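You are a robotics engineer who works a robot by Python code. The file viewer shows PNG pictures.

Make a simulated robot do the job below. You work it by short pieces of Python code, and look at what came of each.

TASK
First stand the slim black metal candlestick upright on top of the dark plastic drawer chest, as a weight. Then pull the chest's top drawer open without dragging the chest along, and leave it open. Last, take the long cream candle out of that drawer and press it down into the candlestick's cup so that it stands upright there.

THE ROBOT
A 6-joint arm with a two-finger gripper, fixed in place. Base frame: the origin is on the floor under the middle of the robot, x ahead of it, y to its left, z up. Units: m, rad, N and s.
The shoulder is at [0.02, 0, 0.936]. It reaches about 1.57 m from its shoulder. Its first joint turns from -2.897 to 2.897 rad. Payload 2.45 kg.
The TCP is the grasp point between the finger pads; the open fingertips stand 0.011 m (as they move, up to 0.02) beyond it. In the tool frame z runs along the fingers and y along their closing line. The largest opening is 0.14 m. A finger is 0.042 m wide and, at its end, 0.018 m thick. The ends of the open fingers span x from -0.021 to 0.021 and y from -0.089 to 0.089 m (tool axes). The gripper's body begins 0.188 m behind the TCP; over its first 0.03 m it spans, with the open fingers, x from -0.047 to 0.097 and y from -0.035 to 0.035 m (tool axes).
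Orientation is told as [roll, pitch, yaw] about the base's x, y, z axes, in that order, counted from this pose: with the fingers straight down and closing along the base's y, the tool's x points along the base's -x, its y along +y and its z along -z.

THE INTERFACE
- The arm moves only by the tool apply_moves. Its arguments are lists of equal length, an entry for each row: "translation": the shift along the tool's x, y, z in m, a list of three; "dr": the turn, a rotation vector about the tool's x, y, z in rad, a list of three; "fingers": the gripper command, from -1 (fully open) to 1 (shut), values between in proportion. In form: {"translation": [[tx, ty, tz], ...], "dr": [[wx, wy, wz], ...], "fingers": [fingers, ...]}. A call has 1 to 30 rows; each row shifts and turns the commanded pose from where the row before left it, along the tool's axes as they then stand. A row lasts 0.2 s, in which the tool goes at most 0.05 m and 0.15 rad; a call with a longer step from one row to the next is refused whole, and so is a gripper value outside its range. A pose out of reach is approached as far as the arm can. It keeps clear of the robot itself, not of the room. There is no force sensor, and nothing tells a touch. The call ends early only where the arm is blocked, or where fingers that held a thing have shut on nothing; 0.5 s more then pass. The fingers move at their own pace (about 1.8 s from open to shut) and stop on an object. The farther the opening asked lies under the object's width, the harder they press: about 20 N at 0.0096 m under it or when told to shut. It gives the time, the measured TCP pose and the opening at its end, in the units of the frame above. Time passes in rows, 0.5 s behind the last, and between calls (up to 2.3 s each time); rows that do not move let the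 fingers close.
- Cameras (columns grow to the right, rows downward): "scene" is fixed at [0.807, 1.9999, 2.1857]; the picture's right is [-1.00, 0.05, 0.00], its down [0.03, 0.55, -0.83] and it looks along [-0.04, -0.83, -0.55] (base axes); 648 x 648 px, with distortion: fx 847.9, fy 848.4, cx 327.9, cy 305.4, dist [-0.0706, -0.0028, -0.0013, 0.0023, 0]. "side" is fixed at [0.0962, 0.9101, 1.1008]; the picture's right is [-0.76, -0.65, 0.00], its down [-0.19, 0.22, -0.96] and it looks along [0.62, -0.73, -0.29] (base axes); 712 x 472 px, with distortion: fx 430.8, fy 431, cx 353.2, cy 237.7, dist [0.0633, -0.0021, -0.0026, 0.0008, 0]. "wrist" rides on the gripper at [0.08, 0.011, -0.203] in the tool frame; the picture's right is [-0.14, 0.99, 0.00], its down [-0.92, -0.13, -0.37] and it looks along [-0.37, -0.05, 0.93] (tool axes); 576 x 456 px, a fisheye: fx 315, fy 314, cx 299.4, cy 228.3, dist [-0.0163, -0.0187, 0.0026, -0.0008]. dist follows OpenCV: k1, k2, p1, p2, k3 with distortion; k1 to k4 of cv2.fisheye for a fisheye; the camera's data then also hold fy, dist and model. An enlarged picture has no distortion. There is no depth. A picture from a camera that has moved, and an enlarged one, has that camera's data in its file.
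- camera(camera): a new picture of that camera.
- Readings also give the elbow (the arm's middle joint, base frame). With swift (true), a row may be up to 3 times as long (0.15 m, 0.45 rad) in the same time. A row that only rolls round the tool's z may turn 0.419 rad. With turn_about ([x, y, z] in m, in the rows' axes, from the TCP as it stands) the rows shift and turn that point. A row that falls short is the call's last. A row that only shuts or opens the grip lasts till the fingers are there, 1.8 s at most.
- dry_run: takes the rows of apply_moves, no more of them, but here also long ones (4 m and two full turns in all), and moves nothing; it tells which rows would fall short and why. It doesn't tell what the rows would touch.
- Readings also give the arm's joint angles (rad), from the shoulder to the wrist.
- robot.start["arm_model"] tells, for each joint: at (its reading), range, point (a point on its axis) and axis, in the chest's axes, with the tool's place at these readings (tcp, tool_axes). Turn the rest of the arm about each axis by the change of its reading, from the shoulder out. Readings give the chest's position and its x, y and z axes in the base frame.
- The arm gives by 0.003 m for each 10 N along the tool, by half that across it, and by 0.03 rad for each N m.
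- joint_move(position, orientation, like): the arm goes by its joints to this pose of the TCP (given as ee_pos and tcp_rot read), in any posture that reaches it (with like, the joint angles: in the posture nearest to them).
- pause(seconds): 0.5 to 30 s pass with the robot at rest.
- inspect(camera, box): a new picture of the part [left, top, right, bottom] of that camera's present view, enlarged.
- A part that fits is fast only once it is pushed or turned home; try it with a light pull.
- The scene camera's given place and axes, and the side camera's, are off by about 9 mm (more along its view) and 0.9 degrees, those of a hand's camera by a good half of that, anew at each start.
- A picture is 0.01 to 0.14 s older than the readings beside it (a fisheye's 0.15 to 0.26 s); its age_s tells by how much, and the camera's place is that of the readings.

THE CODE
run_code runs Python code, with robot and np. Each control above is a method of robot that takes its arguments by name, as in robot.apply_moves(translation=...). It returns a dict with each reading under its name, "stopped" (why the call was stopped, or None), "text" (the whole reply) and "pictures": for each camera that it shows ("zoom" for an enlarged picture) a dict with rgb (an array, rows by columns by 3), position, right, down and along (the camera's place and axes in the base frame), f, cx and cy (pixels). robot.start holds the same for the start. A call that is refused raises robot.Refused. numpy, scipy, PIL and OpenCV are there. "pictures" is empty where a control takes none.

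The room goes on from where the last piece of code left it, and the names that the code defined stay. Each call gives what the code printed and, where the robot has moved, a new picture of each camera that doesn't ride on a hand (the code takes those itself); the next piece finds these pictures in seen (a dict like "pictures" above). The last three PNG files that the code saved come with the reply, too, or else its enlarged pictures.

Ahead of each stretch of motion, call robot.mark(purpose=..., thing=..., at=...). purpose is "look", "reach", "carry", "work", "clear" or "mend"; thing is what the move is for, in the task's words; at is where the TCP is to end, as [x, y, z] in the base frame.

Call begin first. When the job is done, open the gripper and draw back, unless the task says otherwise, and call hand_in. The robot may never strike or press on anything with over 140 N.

Request:
begin()

```text
The code runs in /workdir/runs/start0.
clock: 0.0
ee_pos: [0.6979, 0.4243, 1.1599]
tcp_rot: [0.0, 0.001, 0.0]
grip_width: 0.1401
joint angles: [-0.56, 0.309, 0.0, 1.546, 0.0, 1.286, 0.56]
elbow: [0.2383, 0.1379, 1.5898]
chest position: [0.0002, 0.0005, 0.9345]
chest axes: [[1.0, 0.0, -0.0001], [0.0, 1.0, -0.0001], [0.0001, 0.0001, 1.0]]
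at 0 s; pictures: scene, side
```

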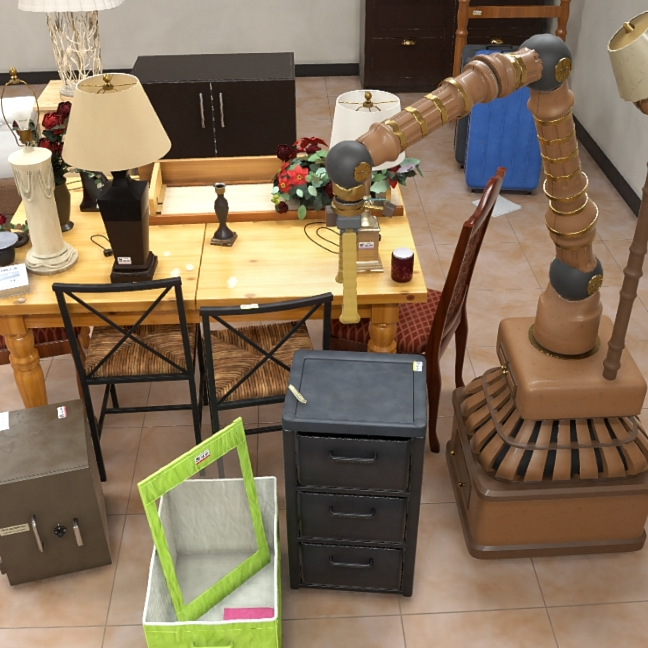

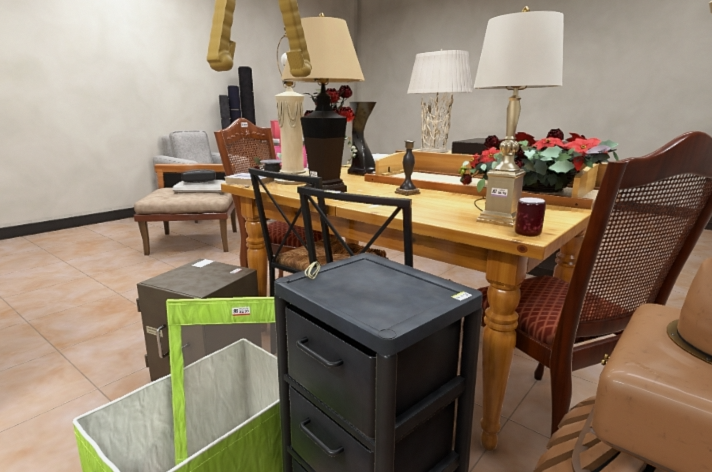

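```python
import json
print({k:(v if k!='pictures' else list(v.keys())) for k,v in robot.start.items()})
for c,p in robot.start['pictures'].items():
    print(c,{k:v for k,v in p.items() if k!='rgb'})
from PIL import Image
Z={}
def zoom(name,cam,box):
    r=robot.inspect(camera=cam,box=box)
    p=r['pictures']['zoom']
    Z[name]=p
    Image.fromarray(p['rgb']).save(name+'.png')
    print(name,p['rgb'].shape,{k:v for k,v in p.items() if k!='rgb'})
    return p
zoom('sc_stick','scene',[170,160,278,268])
zoom('si_stick','side',[360,120,460,220])
r=robot.camera(camera='wrist'); W0=r['pictures']['wrist']; Image.fromarray(W0['rgb']).save('w0.png'); print({k:v for k,v in W0.items() if k!='rgb'})
```

```text
{'stopped': None, 'text': 'clock: 0.0\nee_pos: [0.6979, 0.4243, 1.1599]\ntcp_rot: [0.0, 0.001, 0.0]\ngrip_width: 0.1401\njoint angles: [-0.56, 0.309, 0.0, 1.546, 0.0, 1.286, 0.56]\nelbow: [0.2383, 0.1379, 1.5898]\nchest position: [0.0002, 0.0005, 0.9345]\nchest axes: [[1.0, 0.0, -0.0001], [0.0, 1.0, -0.0001], [0.0001, 0.0001, 1.0]]', 'clock': 0.0, 'ee_pos': [0.6979, 0.4243, 1.1599], 'tcp_rot': [0.0, 0.001, 0.0], 'grip_width': 0.1401, 'joint angles': [-0.56, 0.309, 0.0, 1.546, 0.0, 1.286, 0.56], 'elbow': [0.2383, 0.1379, 1.5898], 'chest position': [0.0002, 0.0005, 0.9345], 'chest axes': [[1.0, 0.0, -0.0001], [0.0, 1.0, -0.0001], [0.0001, 0.0001, 1.0]], 'pictures': ['scene', 'wrist', 'side'], 'arm_model': {'at': [-0.55973, 0.30945, 0.0, 1.54566, 0.0, 1.28648, 0.55973], 'range': [[-2.86234, 2.86234], [-1.46608, 2.05949], [0.0, 0.0], [0.03491, 2.56563], [-2.86234, 2.86234], [-2.00713, 2.00713], [-3.00197, 3.00197]], 'point': [[0.0199, -0.0001, -0.2169], [0.0199, -0.0001, 0.0003], [0.0741, 0.0339, 0.2003], [0.2393, 0.1374, 0.6524], [0.3939, 0.2343, 0.6492], [0.6981, 0.4249, 0.5443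], [0.6981, 0.4249, 0.4743]], 'axis': [[0.0001, 0.0001, -1.0], [-0.531, 0.8474, 0.0], [0.0, 0.0, 0.0], [-0.531, 0.8474, 0.0], [0.8134, 0.5097, -0.2804], [-0.531, 0.8474, 0.0], [0.0001, 0.0001, -1.0]], 'slides': [False, False, False, False, False, False, False], 'tcp': [0.6982, 0.4249, 0.2243], 'tool_axes': [[-1.0, 0.0, -0.0001], [0.0, 1.0, 0.0001], [0.0001, 0.0001, -1.0]]}}
scene {'position': array([0.807 , 1.9999, 2.1857]), 'right': array([-0.9989,  0.0463,  0.    ]), 'down': array([ 0.0256,  0.5519, -0.8335]), 'along': array([-0.0386, -0.8326, -0.5525]), 'f': 847.9, 'cx': 327.9, 'cy': 305.4, 'fy': 848.4, 'dist': array([-0.0706, -0.0028, -0.0013,  0.0023,  0.    ]), 'model': 'radial', 'age_s': 0.123}
wrist {'position': array([0.6179, 0.4373, 1.3627]), 'right': array([1.387e-01, 9.903e-01, 9.000e-04]), 'down': array([ 0.9205, -0.1293,  0.3687]), 'along': array([ 0.3653, -0.0503, -0.9295]), 'f': 315.0, 'cx': 299.4, 'cy': 228.3, 'fy': 314.0, 'dist': array([-0.0163, -0.0187,  0.0026, -0.0008]), 'model': 'fisheye', 'age_s': 0.241}
side {'position': array([0.0962, 0.9101, 1.1008]), 'right': array([-0.7622, -0.6473,  0.    ]), 'down': array([-0.1888,  0.2224, -0.9565]), 'along': array([ 0.6191, -0.7291, -0.2917]), 'f': 430.8, 'cx': 353.2, 'cy': 237.7, 'fy': 431.0, 'dist': array([ 0.0633, -0.0021, -0.0026,  0.0008,  0.    ]), 'model': 'radial', 'age_s': 0.129}
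sc_stick (648, 648, 3) {'position': array([0.807 , 1.9999, 2.1857]), 'right': array([-0.9989,  0.0463,  0.    ]), 'down': array([ 0.0256,  0.5519, -0.8335]), 'along': array([-0.0386, -0.8326, -0.5525]), 'f': 5044.0, 'cx': 944.7, 'cy': 869.5, 'age_s': 0.123}
si_stick (475, 712, 3) {'position': array([0.0962, 0.9101, 1.1008]), 'right': array([-0.7622, -0.6473,  0.    ]), 'down': array([-0.1888,  0.2224, -0.9565]), 'along': array([ 0.6191, -0.7291, -0.2917]), 'f': 2060.2, 'cx': 85.6, 'cy': 558.5, 'age_s': 0.129}
{'position': array([0.6179, 0.4373, 1.3627]), 'right': array([1.387e-01, 9.903e-01, 9.000e-04]), 'down': array([ 0.9205, -0.1293,  0.3687]), 'along': array([ 0.3653, -0.0503, -0.9295]), 'f': 315.0, 'cx': 299.4, 'cy': 228.3, 'fy': 314.0, 'dist': array([-0.0163, -0.0187,  0.0026, -0.0008]), 'model': 'fisheye', 'age_s': 0.241}
at 0 s; pictures: sc_stick.png, si_stick.png, w0.png
```

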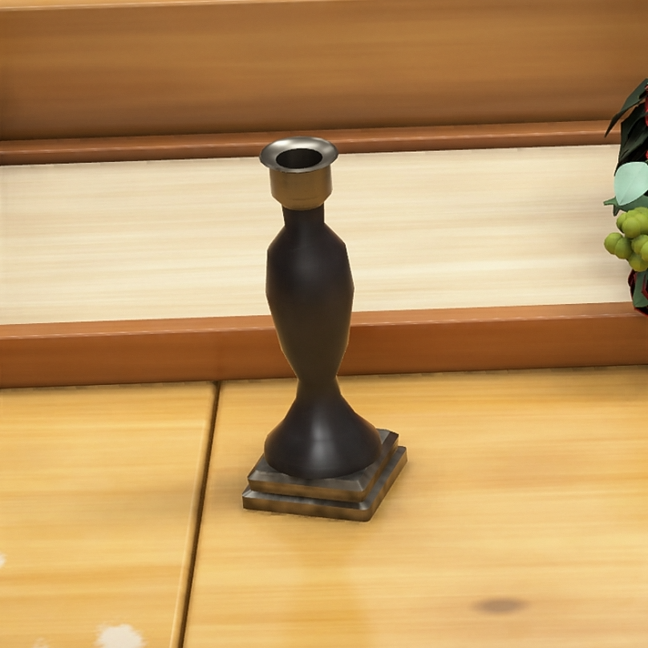

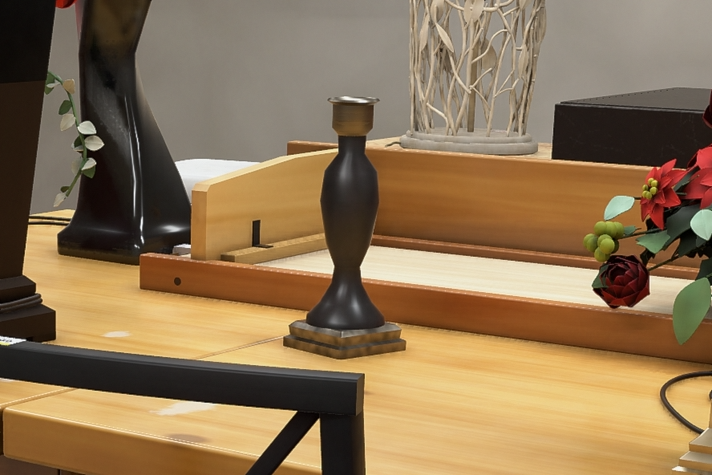

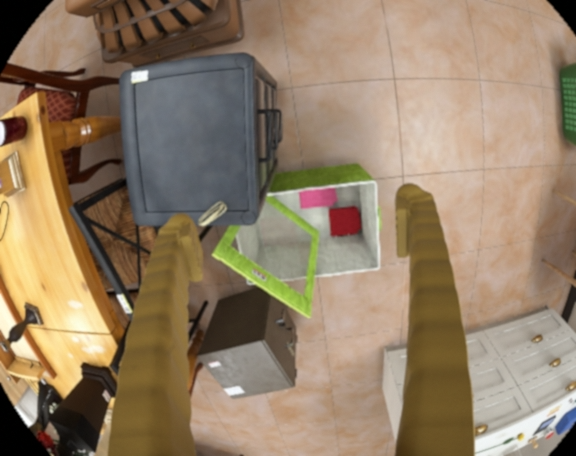

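```python
zoom('sc_chest','scene',[265,335,445,515])
zoom('si_chest','side',[255,240,495,400])
zoom('w_chest','wrist',[90,40,330,230])
```

```text
sc_chest (648, 648, 3) {'position': array([0.807 , 1.9999, 2.1857]), 'right': array([-0.9989,  0.0463,  0.    ]), 'down': array([ 0.0256,  0.5519, -0.8335]), 'along': array([-0.0386, -0.8326, -0.5525]), 'f': 3033.2, 'cx': 226.9, 'cy': -106.0, 'age_s': 0.123}
si_chest (475, 712, 3) {'position': array([0.0962, 0.9101, 1.1008]), 'right': array([-0.7622, -0.6473,  0.    ]), 'down': array([-0.1888,  0.2224, -0.9565]), 'along': array([ 0.6191, -0.7291, -0.2917]), 'f': 1285.3, 'cx': 292.0, 'cy': -6.7, 'age_s': 0.129}
w_chest (576, 576, 3) {'position': array([0.6179, 0.4373, 1.3627]), 'right': array([1.387e-01, 9.903e-01, 9.000e-04]), 'down': array([ 0.9205, -0.1293,  0.3687]), 'along': array([ 0.3653, -0.0503, -0.9295]), 'f': 530.6, 'cx': 516.0, 'cy': 518.9, 'age_s': 0.241}
at 0 s; pictures: sc_chest.png, si_chest.png, w_chest.png
```

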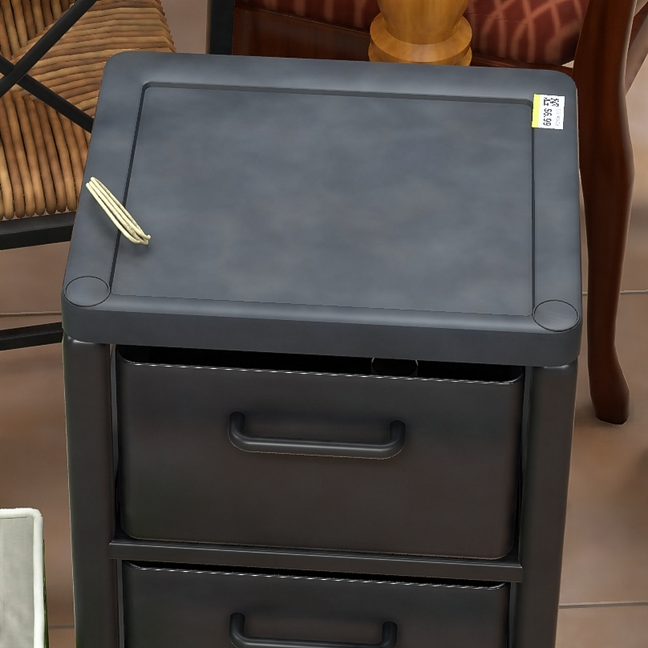

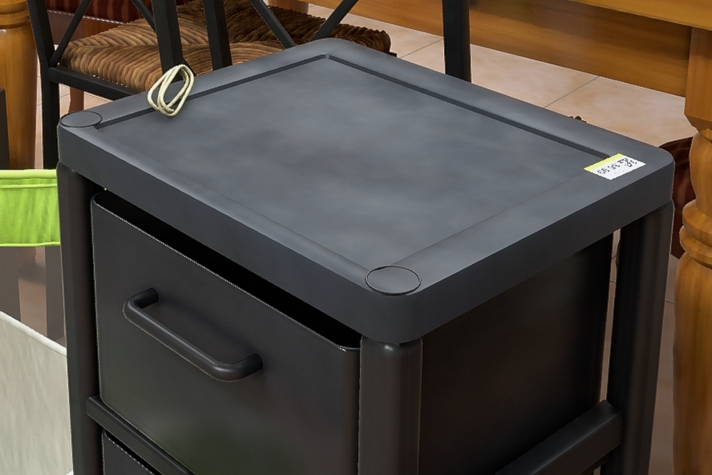

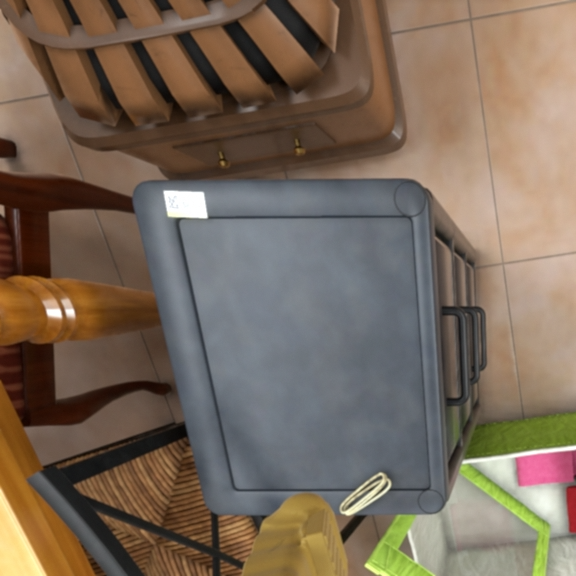

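```python
import cv2
from scipy.spatial.transform import Rotation as Rot
from scipy.optimize import least_squares
np.set_printoptions(precision=4,suppress=True,linewidth=160)
def Kof(p): return np.array([[p['f'],0,p['cx']],[0,p.get('fy',p['f']),p['cy']],[0,0,1.]])
def Rof(p):
    M=np.stack([p['right'],p['down'],p['along']],1)
    U,S,Vt=np.linalg.svd(M); return U@Vt
def camray(p,u,v):
    K=Kof(p); pt=np.array([[[u,v]]],float)
    if 'dist' in p and p.get('model')=='fisheye':
        x=(u-K[0,2])/K[0,0]; y=(v-K[1,2])/K[1,1]; rd=np.hypot(x,y); k=p['dist']; th=rd
        for i in range(50): th=rd/(1+k[0]*th**2+k[1]*th**4+k[2]*th**6+k[3]*th**8)
        return np.array([np.sin(th)*x/rd,np.sin(th)*y/rd,np.cos(th)])
    elif 'dist' in p: q=cv2.undistortPoints(pt,K,np.array(p['dist']))[0,0]
    else: q=np.array([(u-K[0,2])/K[0,0],(v-K[1,2])/K[1,1]])
    d=np.array([q[0],q[1],1]); return d/np.linalg.norm(d)
def ray(p,u,v): return np.array(p['position']),Rof(p)@camray(p,u,v)
def proj(p,X):
    X=np.atleast_2d(np.array(X,float)); Xc=(X-p['position'])@Rof(p); K=Kof(p)
    if 'dist' in p and p.get('model')=='fisheye':
        r=np.hypot(Xc[:,0],Xc[:,1]); th=np.arctan2(r,Xc[:,2]); k=p['dist']; rd=th*(1+k[0]*th**2+k[1]*th**4+k[2]*th**6+k[3]*th**8)
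        return np.stack([K[0,0]*rd*Xc[:,0]/r+K[0,2],K[1,1]*rd*Xc[:,1]/r+K[1,2]],1)
    return cv2.projectPoints(Xc,np.zeros(3),np.zeros(3),K,np.array(p.get('dist',np.zeros(5)),float))[0][:,0]
def tri(*obs):
    A=np.zeros((3,3));b=np.zeros(3);rs=[ray(*o) for o in obs]
    for o,d in rs:
        M=np.eye(3)-np.outer(d,d);A+=M;b+=M@o
    X=np.linalg.solve(A,b)
    return X,np.array([np.linalg.norm(np.cross(X-o,d)) for o,d in rs])
def onz(p,u,v,z):
    o,d=ray(p,u,v); return o+d*(z-o[2])/d[2]
F={'circL':[('sc_chest',87,291),('si_chest',81,119),('w_chest',431,501)],
'circR':[('sc_chest',556,316),('si_chest',392.5,280),('w_chest',410,198)],
'label':[('sc_chest',548,112),('si_chest',615,166.5),('w_chest',186,204.5)],
'inBL':[('sc_chest',145,83),('si_chest',328,54),('w_chest',231,490)],
'inFR':[('sc_chest',533,315),('w_chest',414,217)],
'hL':[('sc_chest',238,441),('si_chest',131,311),('w_chest',464,401)],
'hR':[('sc_chest',394,450),('si_chest',226,372),('w_chest',461,312)],
'hLroot':[('sc_chest',237,418),('si_chest',151,296)],
'hRroot':[('sc_chest',397,427),('si_chest',255,362)],
'cup':[('sc_stick',298.5,154),('si_stick',354,99.5)],
}
for k,o in F.items(): print(k,*tri(*[(Z[n],u,v) for n,u,v in o]))
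zoom('w_stick','wrist',[0,290,64,354])
zoom('sc_fing','scene',[295,230,403,338])
zoom('si_fing','side',[195,0,330,90])
```

```text
circL [0.8332 0.2974 0.7093] [0.0021 0.0019 0.0022]
circR [0.4936 0.3437 0.711 ] [0.003  0.0033 0.0025]
label [0.4673 0.1058 0.712 ] [0.0033 0.0047 0.0023]
inBL [0.7842 0.0439 0.7071] [0.0018 0.0037 0.003 ]
inFR [0.5096 0.3417 0.7107] [0.0024 0.0024]
hL [0.7256 0.3496 0.6033] [0.0033 0.0014 0.0031]
hR [0.6111 0.3678 0.6083] [0.0034 0.0026 0.0028]
hLroot [0.7222 0.3334 0.6098] [0.0009 0.0009]
hRroot [0.6041 0.3499 0.6114] [0.0007 0.0007]
cup [ 1.0485 -0.5575  0.9704] [0.0042 0.0042]
w_stick (576, 576, 3) {'position': array([0.6179, 0.4373, 1.3627]), 'right': array([0.1387, 0.9903, 0.0009]), 'down': array([ 0.9205, -0.1293,  0.3687]), 'along': array([ 0.3653, -0.0503, -0.9295]), 'f': 779.0, 'cx': 1329.6, 'cy': -91.4, 'age_s': 0.241}
sc_fing (648, 648, 3) {'position': array([0.807 , 1.9999, 2.1857]), 'right': array([-0.9989,  0.0463,  0.    ]), 'down': array([ 0.0256,  0.5519, -0.8335]), 'along': array([-0.0386, -0.8326, -0.5525]), 'f': 5085.0, 'cx': 197.4, 'cy': 452.2, 'age_s': 0.123}
si_fing (475, 712, 3) {'position': array([0.0962, 0.9101, 1.1008]), 'right': array([-0.7622, -0.6473,  0.    ]), 'down': array([-0.1888,  0.2224, -0.9565]), 'along': array([ 0.6191, -0.7291, -0.2917]), 'f': 2308.6, 'cx': 834.3, 'cy': 1248.3, 'age_s': 0.129}
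at 0 s; pictures: w_stick.png, sc_fing.png, si_fing.png
```

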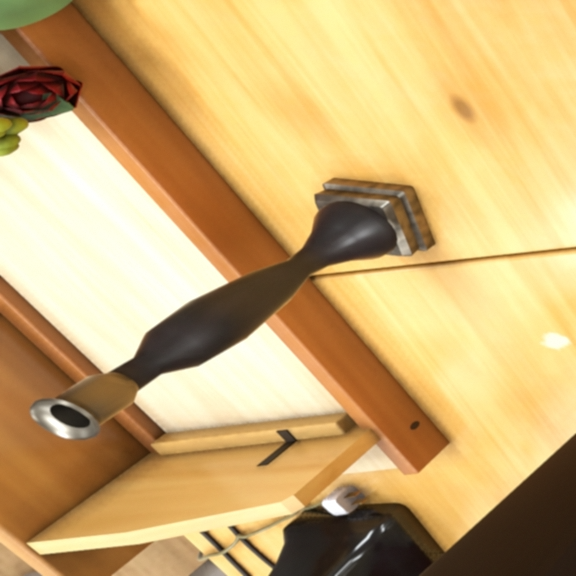

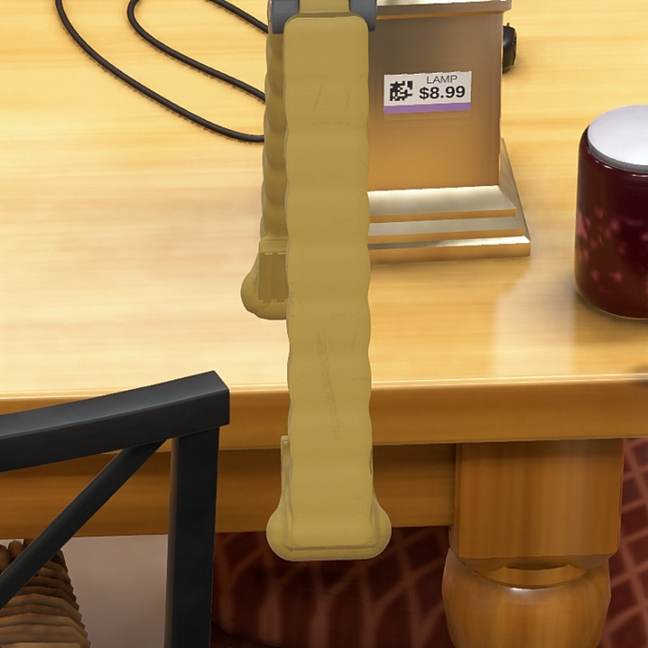

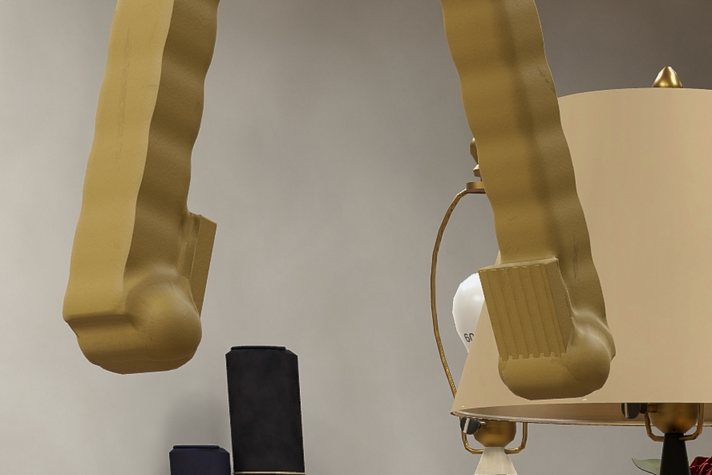

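```python
T0=np.array(robot.start['ee_pos'])
for n in ['sc_fing','si_fing']:
    for s in (1,-1):
        print(n,s,proj(Z[n],[T0+[0,s*.07,0],T0+[0,s*.0795,-.011],T0+[0,s*.089,0]]).ravel())
print(proj(W0,[T0+[0,.07,0],T0+[0,-.07,0]]))
print(tri((Z['sc_stick'],298.5,154),(Z['si_stick'],354,99.5),(Z['w_stick'],65,419)))
zoom('w_fing','wrist',[150,150,450,300])
zoom('sc_table','scene',[0,40,440,340])
zoom('si_table','side',[220,0,640,280])
```

```text
sc_fing 1 [306.8295 511.4609 308.167  551.7261 310.2602 541.46  ]
sc_fing -1 [283.2741 305.4904 281.5157 316.7496 280.2936 279.4283]
si_fing 1 [169.8784 327.591  144.4243 366.9115 111.5532 322.9364]
si_fing -1 [534.1348 356.6599 556.5037 393.5765 576.1691 360.0144]
[[394.8887 216.2787]
 [201.7196 241.4019]]
(array([ 1.0467, -0.5585,  0.9696]), array([0.0039, 0.0053, 0.004 ]))
w_fing (576, 576, 3) {'position': array([0.6179, 0.4373, 1.3627]), 'right': array([0.1387, 0.9903, 0.0009]), 'down': array([ 0.9205, -0.1293,  0.3687]), 'along': array([ 0.3653, -0.0503, -0.9295]), 'f': 541.3, 'cx': 286.4, 'cy': 294.5, 'age_s': 0.241}
sc_table (648, 648, 3) {'position': array([0.807 , 1.9999, 2.1857]), 'right': array([-0.9989,  0.0463,  0.    ]), 'down': array([ 0.0256,  0.5519, -0.8335]), 'along': array([-0.0386, -0.8326, -0.5525]), 'f': 1227.8, 'cx': 484.9, 'cy': 494.1, 'age_s': 0.123}
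si_table (475, 712, 3) {'position': array([0.0962, 0.9101, 1.1008]), 'right': array([-0.7622, -0.6473,  0.    ]), 'down': array([-0.1888,  0.2224, -0.9565]), 'along': array([ 0.6191, -0.7291, -0.2917]), 'f': 745.4, 'cx': 229.1, 'cy': 401.4, 'age_s': 0.129}
at 0 s; pictures: w_fing.png, sc_table.png, si_table.png
```

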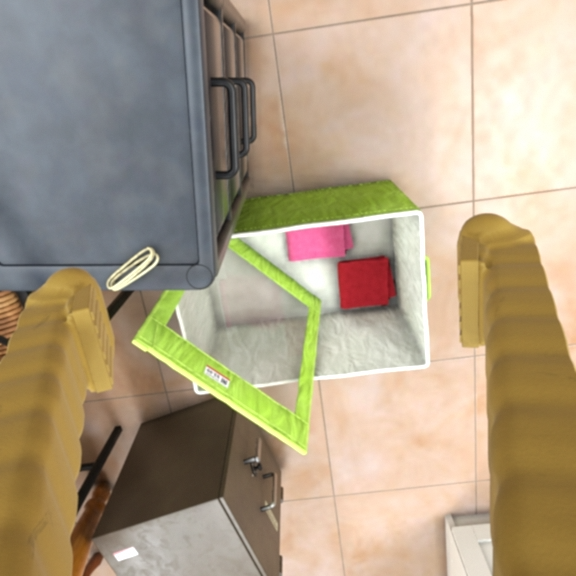

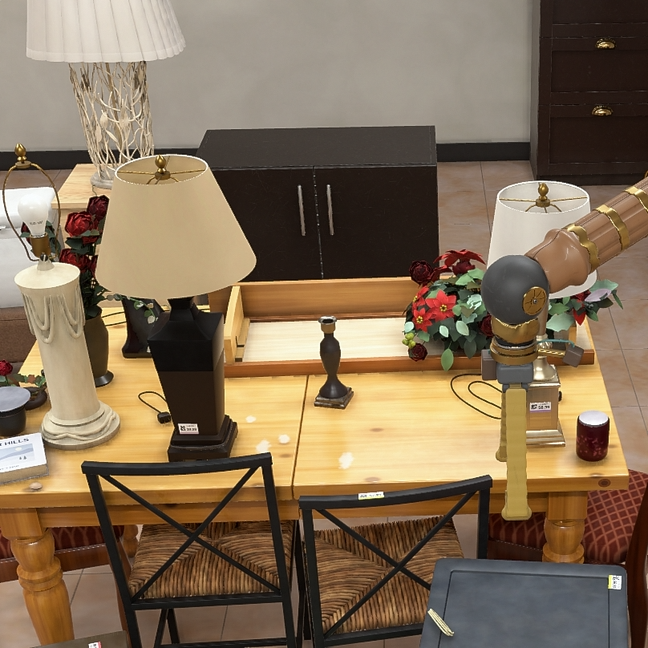

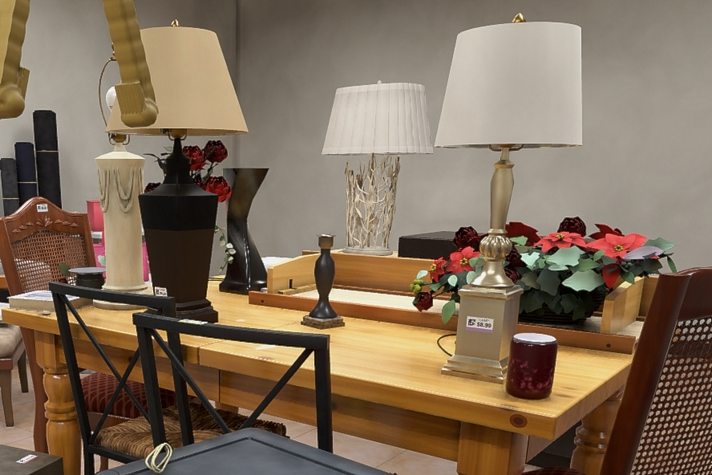

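```python
S0=robot.start['pictures']; Z['scene']=S0['scene'];Z['side']=S0['side'];Z['w0']=W0
F.update({'wl_top':[('sc_table',543.5,184),('si_table',520,13)],
'wl_label':[('sc_table',541,407),('si_table',480,323)],
'bl_top':[('sc_table',160.5,156),('si_table',175,20)],
'bl_label':[('sc_table',188,429),('si_table',160,291)],
'chair1R':[('sc_table',490,478),('si_table',327,336)],
'chair1L':[('sc_table',302,498),('si_table',135,314)],
'chair2R':[('sc_table',269,455),('si_table',173,297)],
'chair2L':[('sc_table',83,463),('si_table',51,283)],
'tcorner':[('sc_table',628,475),('si_table',555,419)],
'basecorner':[('sc_stick',368,521),('si_stick',343,359)],
'basecornerL':[('sc_stick',243,507),('si_stick',284,345)],
'basecornerR':[('sc_stick',407,462),('si_stick',405,350)],
'lidR':[('scene',240,418),('side',274,298),('w0',214,255)],
'lidL':[('scene',138,484),('side',167,300),('w0',310,317)],
'binFR':[('scene',277,620),('w0',377,181)],
'binBR':[('scene',275,478),('w0',236,201)],
'binFL':[('scene',144,623),('side',74,421),('w0',380,268)],
})
for k,o in F.items(): print(k,*tri(*[(Z[n],u,v) for n,u,v in o]))
def rad_h(p,u,v,c):
    o,d=ray(p,u,v); t=np.dot(np.array(c[:2])-o[:2],d[:2])/np.dot(d[:2],d[:2]); X=o+t*d
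    return round(float(np.linalg.norm(X[:2]-c[:2])),4),round(float(X[2]),4)
wl=tri(*[(Z[n],u,v) for n,u,v in F['wl_top']])[0]; bl=tri(*[(Z[n],u,v) for n,u,v in F['bl_top']])[0]
print('white',[rad_h(Z['si_table'],u,v,wl) for u,v in [(457,35),(581,27),(434,146),(582,145)]])
print('black',[rad_h(Z['si_table'],u,v,bl) for u,v in [(216,32),(248,131),(106,131)]])
cs=np.array([1.0467,-.5585,.9696])
for nm,pts in [('rim',[(328,100),(380,100)]),('cup',[(332,128),(373,128)]),('neck',[(338,145),(366,145)]),('sh',[(325,170),(377,170)]),('belly',[(321,200),(379,200)]),('waist',[(334,268),(360,268)]),('foot',[(306,320),(385,322)])]:
    print(nm,[rad_h(Z['si_stick'],u,v,cs) for u,v in pts])
print(robot.start['arm_model'])
zoom('sc_arm','scene',[310,20,610,320])
zoom('sc_wrist','scene',[305,125,425,245])
```

```text
circL [0.8332 0.2974 0.7093] [0.0021 0.0019 0.0022]
circR [0.4936 0.3437 0.711 ] [0.003  0.0033 0.0025]
label [0.4673 0.1058 0.712 ] [0.0033 0.0047 0.0023]
inBL [0.7842 0.0439 0.7071] [0.0018 0.0037 0.003 ]
inFR [0.5096 0.3417 0.7107] [0.0024 0.0024]
hL [0.7256 0.3496 0.6033] [0.0033 0.0014 0.0031]
hR [0.6111 0.3678 0.6083] [0.0034 0.0026 0.0028]
hLroot [0.7222 0.3334 0.6098] [0.0009 0.0009]
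hRroot [0.6041 0.3499 0.6114] [0.0007 0.0007]
cup [ 1.0485 -0.5575  0.9704] [0.0042 0.0042]
wl_top [ 0.5835 -0.3733  1.3454] [0.0048 0.0048]
wl_label [ 0.5796 -0.3255  0.8616] [0.0051 0.0051]
bl_top [ 1.3258 -0.3615  1.4184] [0.0026 0.0026]
bl_label [ 1.3402 -0.3074  0.8414] [0.0009 0.0009]
chair1R [ 0.7037 -0.0392  0.867 ] [0.0032 0.0032]
chair1L [1.0697 0.0174 0.8669] [0.0045 0.0045]
chair2R [ 1.1492 -0.1559  0.8646] [0.0001 0.0001]
chair2L [ 1.5227 -0.1388  0.8633] [0.0032 0.0032]
tcorner [ 0.4015 -0.1973  0.7608] [0.0066 0.0066]
basecorner [ 1.0203 -0.5111  0.7635] [0.0035 0.0035]
basecornerL [ 1.0925 -0.5295  0.7638] [0.0038 0.0038]
basecornerR [ 1.0013 -0.5776  0.764 ] [0.0041 0.0041]
lidR [0.9785 0.1703 0.5875] [0.0096 0.0345 0.0261]
lidL [1.2355 0.3871 0.5668] [0.0016 0.0017 0.0017]
binFR [0.8786 0.6652 0.3493] [0.0039 0.0039]
binBR [0.8803 0.1892 0.3747] [0.0001 0.0001]
binFL [1.2149 0.6597 0.3475] [0.0033 0.0021 0.0034]
white [(0.096, 1.3149), (0.0868, 1.3163), (0.1187, 1.1459), (0.1098, 1.1449)]
black [(0.086, 1.3933), (0.1562, 1.1924), (0.1584, 1.1914)]
rim [(0.0261, 0.9667), (0.0164, 0.9671)]
cup [(0.022, 0.944), (0.0116, 0.9443)]
neck [(0.0166, 0.9302), (0.0064, 0.9304)]
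sh [(0.0266, 0.9095), (0.0163, 0.9101)]
belly [(0.0291, 0.8846), (0.019, 0.8854)]
waist [(0.0163, 0.8278), (0.0054, 0.8282)]
foot [(0.0385, 0.783), (0.0282, 0.7828)]
{'at': [-0.55973, 0.30945, 0.0, 1.54566, 0.0, 1.28648, 0.55973], 'range': [[-2.86234, 2.86234], [-1.46608, 2.05949], [0.0, 0.0], [0.03491, 2.56563], [-2.86234, 2.86234], [-2.00713, 2.00713], [-3.00197, 3.00197]], 'point': [[0.0199, -0.0001, -0.2169], [0.0199, -0.0001, 0.0003], [0.0741, 0.0339, 0.2003], [0.2393, 0.1374, 0.6524], [0.3939, 0.2343, 0.6492], [0.6981, 0.4249, 0.5443], [0.6981, 0.4249, 0.4743]], 'axis': [[0.0001, 0.0001, -1.0], [-0.531, 0.8474, 0.0], [0.0, 0.0, 0.0], [-0.531, 0.8474, 0.0], [0.8134, 0.5097, -0.2804], [-0.531, 0.8474, 0.0], [0.0001, 0.0001, -1.0]], 'slides': [False, False, False, False, False, False, False], 'tcp': [0.6982, 0.4249, 0.2243], 'tool_axes': [[-1.0, 0.0, -0.0001], [0.0, 1.0, 0.0001], [0.0001, 0.0001, -1.0]]}
sc_arm (648, 648, 3) {'position': array([0.807 , 1.9999, 2.1857]), 'right': array([-0.9989,  0.0463,  0.    ]), 'down': array([ 0.0256,  0.5519, -0.8335]), 'along': array([-0.0386, -0.8326, -0.5525]), 'f': 1808.1, 'cx': 38.9, 'cy': 616.2, 'age_s': 0.123}
sc_wrist (648, 648, 3) {'position': array([0.807 , 1.9999, 2.1857]), 'right': array([-0.9989,  0.0463,  0.    ]), 'down': array([ 0.0256,  0.5519, -0.8335]), 'along': array([-0.0386, -0.8326, -0.5525]), 'f': 4562.0, 'cx': 124.2, 'cy': 972.6, 'age_s': 0.123}
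at 0 s; pictures: sc_arm.png, sc_wrist.png
```

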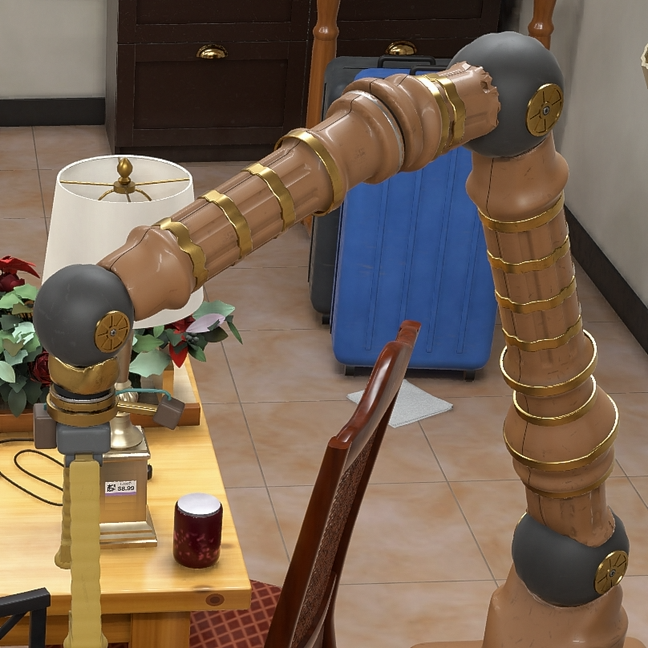

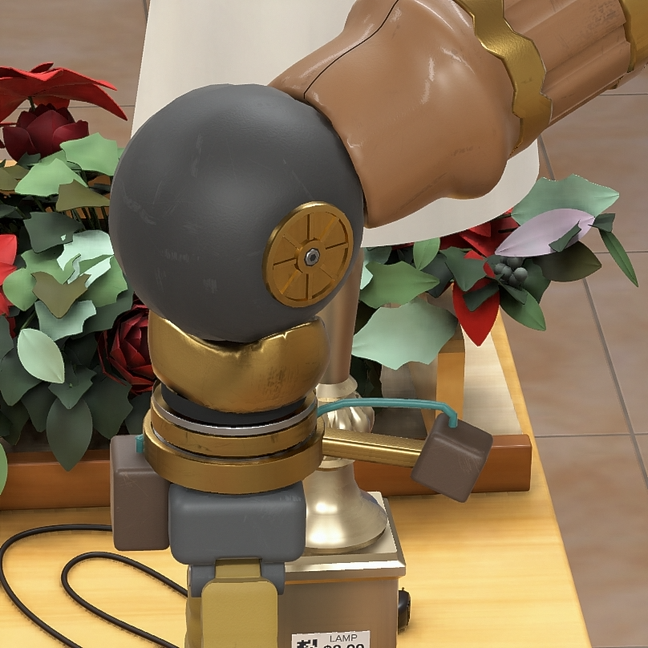

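```python
from scipy.spatial.transform import Slerp, RotationSpline
from scipy.interpolate import CubicSpline, PchipInterpolator
AM=robot.start['arm_model']; CH=np.array(robot.start['chest position'])
R0=np.diag([-1.,1,-1])
AP=np.array(AM['point'])+CH; AA=np.array(AM['axis']); Q0=np.array(AM['at']); RNG=np.array(AM['range'])
def fk(q):
    R=np.eye(3);t=np.zeros(3);pts=[]
    for i in range(7):
        pts.append(R@AP[i]+t)
        if np.linalg.norm(AA[i])>0:
            Ri=Rot.from_rotvec(AA[i]/np.linalg.norm(AA[i])*(q[i]-Q0[i])).as_matrix()
            t=t+R@(AP[i]-Ri@AP[i]);R=R@Ri
    return R@(np.array(AM['tcp'])+CH)+t,R@R0,np.array(pts)
idx=[0,1,3,4,5,6]
def ik(p,R,q0):
    def f(x):
        q=np.zeros(7);q[idx]=x;pp,RR,_=fk(q)
        return np.r_[pp-p,0.3*Rot.from_matrix(RR@R.T).as_rotvec()]
    s=least_squares(f,np.array(q0)[idx],method='lm');q=np.zeros(7);q[idx]=s.x
    return q,np.linalg.norm(s.fun)
def rpy2R(r): return Rot.from_euler('xyz',r).as_matrix()@R0
def R2rpy(R): return Rot.from_matrix(R@R0).as_euler('xyz')
def toolR(az,tilt,roll=0):
    # az: heading of the fingers (deg), tilt below the horizontal; roll 0: camera on top
    a,t=np.radians([az,tilt]);z=np.array([np.cos(a)*np.cos(t),np.sin(a)*np.cos(t),-np.sin(t)])
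    x=np.array([np.cos(a)*np.sin(t),np.sin(a)*np.sin(t),np.cos(t)])
    return np.stack([x,np.cross(z,x),z],1)@Rot.from_euler('z',roll,degrees=True).as_matrix()
def cone(c,z0,r0,z1,r1,n=8):
    return np.array([[c[0]+(r0+(r1-r0)*s)*np.cos(a),c[1]+(r0+(r1-r0)*s)*np.sin(a),z0+(z1-z0)*s] for s in np.linspace(0,1,n) for a in np.linspace(0,6.28,36)])
def seg(a,b,n=25): return np.linspace(a,b,n)
OB={'wlamp':np.r_[cone(wl,1.145,.117,1.317,.094),cone(wl,.76,.07,1.35,.01,20)],
'blamp':np.r_[cone(bl,1.19,.16,1.395,.088),cone(bl,.76,.09,1.1,.09,15)],
'chair1':seg([.70,-.039,.87],[1.07,.017,.87]),'chair2':seg([1.149,-.156,.867],[1.52,-.139,.867]),
'lid':np.r_[seg([.98,.17,.60],[1.236,.387,.57]),seg([.98,.17,.6],[.9,.3,.3])]}
def spheres(q):
    p,R,P=fk(q);S=[]
    for a,b,r in [(P[1],P[3],.07),(P[3],P[4],.065),(P[4],P[5],.055),(P[5],p-.19*R[:,2],.055)]:
        S+=[np.r_[x,r] for x in seg(a,b,14)]
    S.append(np.r_[p+R@[.085,.011,-.215],.03])
    for s in(1,-1): S+=[np.r_[x,.022] for x in seg(p+R@[0,s*.03,-.19],p+R@[0,s*.075,0],8)]
    return np.array(S)
def clear(q):
    S=spheres(q);return {k:round(float((np.linalg.norm(S[:,None,:3]-v[None],axis=2)-S[:,3:4]).min()),3) for k,v in OB.items()}
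for az in(-80,-90,-100,-110):
  for tilt in(15,25,35):
    R=toolR(az,tilt);q,e=ik(np.array([1.047,-.556,.885]),R,[.2,.9,0,1,-1.2,1.3,0])
    print(az,tilt,q,round(e,4),clear(q))
print('place')
for az in(-60,-80,-98):
    R=toolR(az,25);q,e=ik(np.array([.648,.19,.83]),R,[-.5,.5,0,1.8,-1.5,1.5,0]);print(az,q,round(e,4),clear(q))
print('handle')
for tilt in (0,15,25,35,45):
  for d in (0,.2):
    R=toolR(-97.8,tilt,90);q,e=ik(np.array([.668+.135*d,.359+.99*d,.607]),R,[-.8,.9,0,1.8,-1.8,1.5,1]);print(tilt,d,q,round(e,4))
print(tri((Z['scene'],502,168),(Z['side'],711,135)),tri((Z['scene'],464,222),(Z['side'],610,163)))
```

```text
-80 15 [ 0.2534  0.9137  0.      1.4459 -1.6863  1.086  -0.8107] 0.0 {'wlamp': 0.056, 'blamp': 0.149, 'chair1': 0.217, 'chair2': 0.154, 'lid': 0.505}
-80 25 [ 0.2705  0.8749  0.      1.4155 -1.4967  0.962  -0.9749] 0.0 {'wlamp': 0.048, 'blamp': 0.15, 'chair1': 0.257, 'chair2': 0.19, 'lid': 0.554}
-80 35 [ 0.2951  0.8494  0.      1.3667 -1.2591  0.875  -1.1901] 0.0 {'wlamp': 0.035, 'blamp': 0.152, 'chair1': 0.306, 'chair2': 0.231, 'lid': 0.608}
-90 15 [ 0.2364  0.9749  0.      1.3014 -1.5171  1.224  -0.9062] 0.0 {'wlamp': 0.064, 'blamp': 0.133, 'chair1': 0.22, 'chair2': 0.115, 'lid': 0.505}
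-90 25 [ 0.2539  0.9353  0.      1.2785 -1.3447  1.1203 -1.0365] 0.0 {'wlamp': 0.057, 'blamp': 0.134, 'chair1': 0.26, 'chair2': 0.16, 'lid': 0.554}
-90 35 [ 0.2791  0.907   0.      1.2406 -1.1443  1.0451 -1.1991] 0.0 {'wlamp': 0.043, 'blamp': 0.121, 'chair1': 0.308, 'chair2': 0.21, 'lid': 0.608}
-100 15 [ 0.2292  1.0482  0.      1.1303 -1.3839  1.3787 -0.9884] 0.0 {'wlamp': 0.062, 'blamp': 0.096, 'chair1': 0.23, 'chair2': 0.092, 'lid': 0.517}
-100 25 [ 0.2463  1.0071  0.      1.1164 -1.225   1.2901 -1.0834] 0.0 {'wlamp': 0.055, 'blamp': 0.096, 'chair1': 0.269, 'chair2': 0.143, 'lid': 0.565}
-100 35 [ 0.2713  0.975   0.      1.0912 -1.0506  1.2216 -1.1998] 0.0 {'wlamp': 0.043, 'blamp': 0.091, 'chair1': 0.316, 'chair2': 0.198, 'lid': 0.617}
-110 15 [ 0.2307  1.1381  0.      0.9234 -1.2848  1.5496 -1.0676] 0.0 {'wlamp': 0.052, 'blamp': 0.051, 'chair1': 0.24, 'chair2': 0.094, 'lid': 0.537}
-110 25 [ 0.247   1.0941  0.      0.9209 -1.1336  1.4726 -1.1258] 0.0 {'wlamp': 0.046, 'blamp': 0.051, 'chair1': 0.279, 'chair2': 0.144, 'lid': 0.582}
-110 35 [ 0.2709  1.0565  0.      0.912  -0.9751  1.407  -1.199 ] 0.0 {'wlamp': 0.035, 'blamp': 0.051, 'chair1': 0.305, 'chair2': 0.199, 'lid': 0.63}
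place
-60 [-0.7397  0.6197  0.      2.2227 -1.2335  1.2169 -0.3122] 0.0 {'wlamp': 0.439, 'blamp': 0.738, 'chair1': 0.206, 'chair2': 0.56, 'lid': 0.335}
-80 [-0.6884  0.6828  0.      2.0373 -0.9374  1.366  -0.3726] 0.0 {'wlamp': 0.46, 'blamp': 0.715, 'chair1': 0.217, 'chair2': 0.537, 'lid': 0.325}
-98 [-0.6196  0.7394  0.      1.8851 -0.7187  1.5119 -0.3675] 0.0 {'wlamp': 0.445, 'blamp': 0.699, 'chair1': 0.195, 'chair2': 0.522, 'lid': 0.324}
handle
0 0 [-0.774   1.2902  0.      1.4054 -0.7112  1.9183  1.2852] 0.0
0 0.2 [-0.8827  1.4752  0.      0.862  -0.7262  2.2311  1.0719] 0.0
15 0 [-0.767   1.1787  0.      1.4912 -0.6461  1.6851  1.2836] 0.0
15 0.2 [-0.8776  1.3535  0.      0.9888 -0.5934  1.9903  1.1427] 0.0
25 0 [-0.7545  1.1026  0.      1.5588 -0.6074  1.5214  1.2755] 0.0
25 0.2 [-0.8685  1.2688  0.      1.0873 -0.5249  1.8153  1.169 ] 0.0
35 0 [-0.7354  1.0274  0.      1.6322 -0.5707  1.3514  1.2601] 0.0
35 0.2 [-0.8546  1.1845  0.      1.1921 -0.4665  1.6316  1.1806] 0.0
45 0 [-0.7096  0.9551  0.      1.7095 -0.5331  1.1753  1.2345] 0.0
45 0.2 [-0.836   1.103   0.      1.3    -0.4136  1.4408  1.1781] 0.0
(array([ 0.142 , -0.4984,  1.0312]), array([0.0197, 0.0197])) (array([ 0.2988, -0.2466,  0.9757]), array([0.0104, 0.0104]))
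at 0 s; pictures: none, as the robot has not moved
```

```python
ST={'p':np.array(robot.start['ee_pos']),'R':rpy2R(robot.start['tcp_rot']),'q':np.array(robot.start['joint angles']),'g':-1.0}
def g_of(w): return float(np.clip(1-2*w/0.14,-1,1))
def plan(wps,v=0.045,w=0.135,ramp=3,g=None,gspan=(0,1),start=None):
    """wps: list of (pos,R); a smooth path through them with eased ends"""
    st=start or ST
    P=np.array([st['p']]+[np.array(a,float) for a,_ in wps]);Rs=Rot.from_matrix([st['R']]+[b for _,b in wps])
    d=[max(np.linalg.norm(P[i+1]-P[i])/v,(Rs[i].inv()*Rs[i+1]).magnitude()/w,1e-3) for i in range(len(P)-1)]
    s=np.r_[0,np.cumsum(d)]
    if len(P)>2:
        fp=PchipInterpolator(s,P); Rm=Rs.mean(); fr0=PchipInterpolator(s,(Rm.inv()*Rs).as_rotvec()); fr=lambda x:Rm*Rot.from_rotvec(fr0(x))
    else:
        fp=lambda x:P[0]+np.outer(x/s[1],P[1]-P[0]); sl=Slerp(s,Rs); fr=lambda x:sl(np.clip(x,0,s[-1]))
    u=np.linspace(0,s[-1],600);pp=fp(u);rr=fr(u)
    c=np.r_[0,np.cumsum(np.maximum(np.linalg.norm(np.diff(pp,axis=0),axis=1)/v,(rr[:-1].inv()*rr[1:]).magnitude()/w))]
    n=1
    while True:
        k=np.arange(n);sp=np.minimum(1,np.minimum(k+1,n-k)/(ramp+0.0 if ramp else 1))
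        if sp.sum()>=c[-1]:break
        n+=1
    uu=np.interp(np.cumsum(sp)/sp.sum()*c[-1],c,u)
    g1=st['g'] if g is None else g
    gs=st['g']+(g1-st['g'])*np.clip(((np.arange(n)+1)/n-gspan[0])/(gspan[1]-gspan[0]),0,1)
    return list(zip(fp(uu),fr(uu).as_matrix(),gs))
def rows(path):
    p,R=ST['p'],ST['R'];T=[];D=[];G=[]
    for a,b,g in path:
        T.append((R.T@(a-p)).tolist());D.append(Rot.from_matrix(R.T@b).as_rotvec().tolist());G.append(float(g));p,R=a,b
    return dict(translation=T,dr=D,fingers=G)
def check(path,verbose=False,q=None):
    q=ST['q'] if q is None else q;m={};Q=[]
    for a,b,g in path:
        q,e=ik(a,b,q);c=clear(q);Q.append(q)
        for k in c:m[k]=min(m.get(k,9),c[k])
        if verbose or e>1e-3 or (q<RNG[:,0]-1e-6).any() or (q>RNG[:,1]+1e-6).any():print(a,q,round(e,4))
    print(len(path),'rows; min clearance',m,'max dq',np.abs(np.diff(Q,axis=0)).max(0) if len(Q)>1 else '')
    return q
def show(r):
    print({k:r[k] for k in('stopped','clock','ee_pos','tcp_rot','grip_width','joint angles')})
def go(path):
    r=robot.apply_moves(**rows(path));show(r)
    ST.update(p=path[-1][0],R=path[-1][1],g=path[-1][2],q=np.array(r['joint angles']),r=r)
    print('err',np.array(r['ee_pos'])-ST['p'],Rot.from_matrix(rpy2R(r['tcp_rot'])@ST['R'].T).as_rotvec())
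    if r['stopped']:print(r['text'])
    return r
def wrist(name):
    p=robot.camera(camera='wrist')['pictures']['wrist'];Z[name]=p;Image.fromarray(p['rgb']).save(name+'.png');return p
Rg=toolR(-90,18);G=np.array([1.047,-.556,.88])
path=plan([([.99,-.16,1.02],toolR(-84,32,8)),(G-.12*Rg[:,2],Rg)])
check(path,True)
print(robot.dry_run(**rows(path))['text'])
```

```text
[0.7041 0.4157 1.1586] [-0.55    0.3192  0.      1.5317 -0.0112  1.3127  0.517 ] 0.0
[0.7165 0.3982 1.156 ] [-0.5336  0.341   0.      1.5052 -0.0375  1.3577  0.4348] 0.0
[0.7351 0.3714 1.1516] [-0.5113  0.3726  0.      1.4693 -0.0836  1.4177  0.3128] 0.0
[0.7538 0.3436 1.1467] [-0.4911  0.4024  0.      1.439  -0.1368  1.4674  0.1917] 0.0
[0.7725 0.3148 1.1414] [-0.4722  0.4298  0.      1.4152 -0.1963  1.506   0.0711] 0.0
[0.7914 0.2848 1.1354] [-0.4538  0.4544  0.      1.3988 -0.2612  1.5325 -0.049 ] 0.0
[0.8104 0.2533 1.1289] [-0.4352  0.4763  0.      1.3902 -0.3308  1.5463 -0.1678] 0.0
[0.8296 0.2201 1.1216] [-0.4156  0.4953  0.      1.3896 -0.4045  1.5473 -0.2844] 0.0
[0.8492 0.1847 1.1135] [-0.3941  0.5117  0.      1.397  -0.4818  1.5355 -0.3975] 0.0
[0.8688 0.1474 1.1045] [-0.3701  0.5259  0.      1.4115 -0.561   1.5119 -0.5038] 0.0
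[0.8876 0.1097 1.0951] [-0.3441  0.5383  0.      1.4304 -0.6381  1.4801 -0.5973] 0.0
[0.9054 0.0716 1.0852] [-0.3161  0.5501  0.      1.4514 -0.7127  1.4433 -0.6776] 0.0
[0.9222 0.0332 1.075 ] [-0.2859  0.5622  0.      1.4723 -0.7848  1.4048 -0.7446] 0.0
[ 0.9381 -0.0055  1.0644] [-0.2538  0.5759  0.      1.4909 -0.8541  1.3673 -0.7989] 0.0
[ 0.9529 -0.0445  1.0535] [-0.2201  0.5918  0.      1.5055 -0.9204  1.3336 -0.841 ] 0.0
[ 0.9667 -0.0839  1.0422] [-0.185   0.6108  0.      1.5144 -0.983   1.3059 -0.8718] 0.0
[ 0.9794 -0.1235  1.0307] [-0.149   0.6335  0.      1.5161 -1.041   1.2861 -0.8925] 0.0
[ 0.9909 -0.1634  1.019 ] [-0.1126  0.6604  0.      1.5094 -1.0931  1.2758 -0.9043] 0.0
[ 1.0016 -0.2033  1.0065] [-0.0763  0.69    0.      1.4979 -1.1425  1.2697 -0.9109] 0.0
[ 1.0114 -0.2432  0.9931] [-0.0403  0.7212  0.      1.4841 -1.1915  1.2642 -0.915 ] 0.0
[ 1.0204 -0.2829  0.9789] [-0.0047  0.7542  0.      1.4673 -1.2395  1.2601 -0.9173] 0.0
[ 1.0285 -0.3226  0.9641] [ 0.0305  0.7892  0.      1.4466 -1.2855  1.2584 -0.9188] 0.0
[ 1.0357 -0.3624  0.9487] [ 0.0653  0.8261  0.      1.4212 -1.3289  1.2595 -0.9205] 0.0
[ 1.0419 -0.4021  0.933 ] [ 0.0997  0.8652  0.      1.3902 -1.3688  1.2641 -0.9234] 0.0
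[ 1.0454 -0.4286  0.9224] [ 0.1223  0.8926  0.      1.366  -1.3931  1.2692 -0.9266] 0.0
[ 1.047  -0.4419  0.9171] [ 0.1336  0.9067  0.      1.3527 -1.4045  1.2724 -0.9286] 0.0
26 rows; min clearance {'wlamp': 0.133, 'blamp': 0.101, 'chair1': 0.15, 'chair2': 0.115, 'lid': 0.466} max dq [0.0364 0.0391 0.     0.0359 0.0792 0.0599 0.1219]
every row is in reach
at 0 s; pictures: scene, side
```

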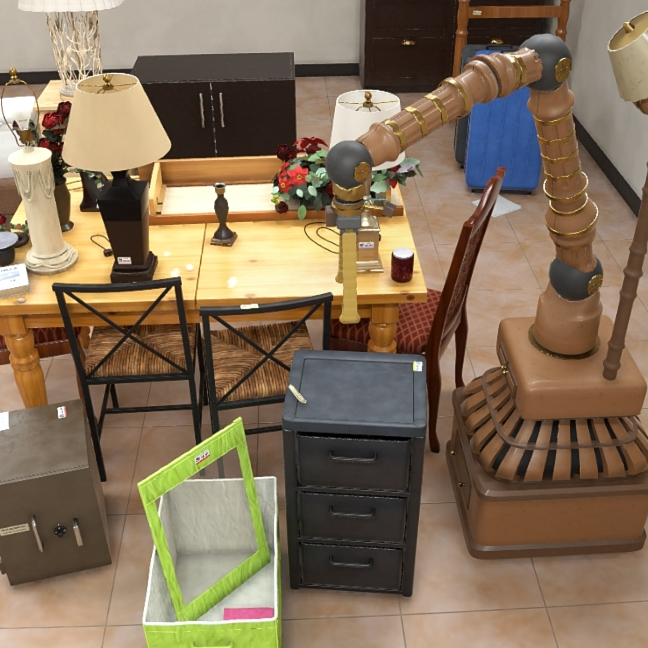

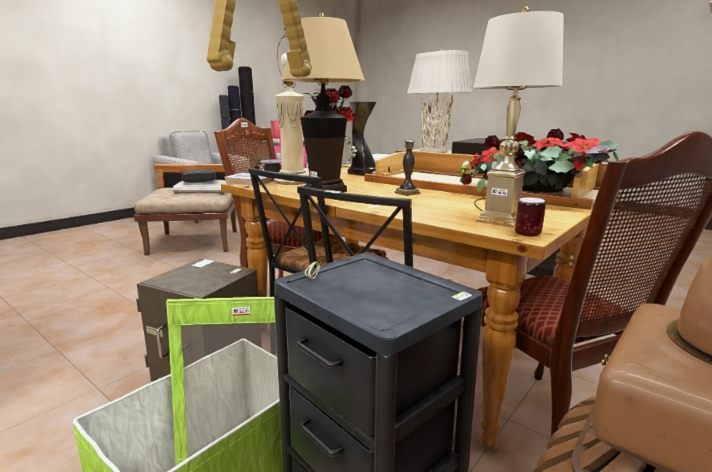

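```python
robot.mark(purpose='reach',thing='slim black metal candlestick',at=G.tolist())
go(path)
wrist('w1')
zoom('w1z','wrist',[200,60,400,290])
zoom('si1','side',[320,110,460,220])
```

```text
{'stopped': None, 'clock': 5.7, 'ee_pos': [1.0475, -0.4414, 0.9172], 'tcp_rot': [-0.006, 1.258, 1.562], 'grip_width': 0.1401, 'joint angles': [0.133, 0.908, 0.0, 1.351, -1.403, 1.276, -0.927]}
err [0.0005 0.0005 0.0001] [-0.0014 -0.0018 -0.0031]
w1z (576, 576, 3) {'position': array([ 1.0366, -0.2731,  1.0563]), 'right': array([-0.9902,  0.0447, -0.1322]), 'down': array([ 0.1304,  0.6337, -0.7625]), 'along': array([ 0.0498, -0.7723, -0.6333]), 'f': 691.7, 'cx': 286.1, 'cy': 432.7, 'age_s': 0.233}
si1 (475, 712, 3) {'position': array([0.0962, 0.9101, 1.1008]), 'right': array([-0.7622, -0.6473,  0.    ]), 'down': array([-0.1888,  0.2224, -0.9565]), 'along': array([ 0.6191, -0.7291, -0.2917]), 'f': 1874.5, 'cx': 197.0, 'cy': 550.9, 'age_s': 0.121}
at 6 s; pictures: scene, side, w1.png, w1z.png, si1.png
```

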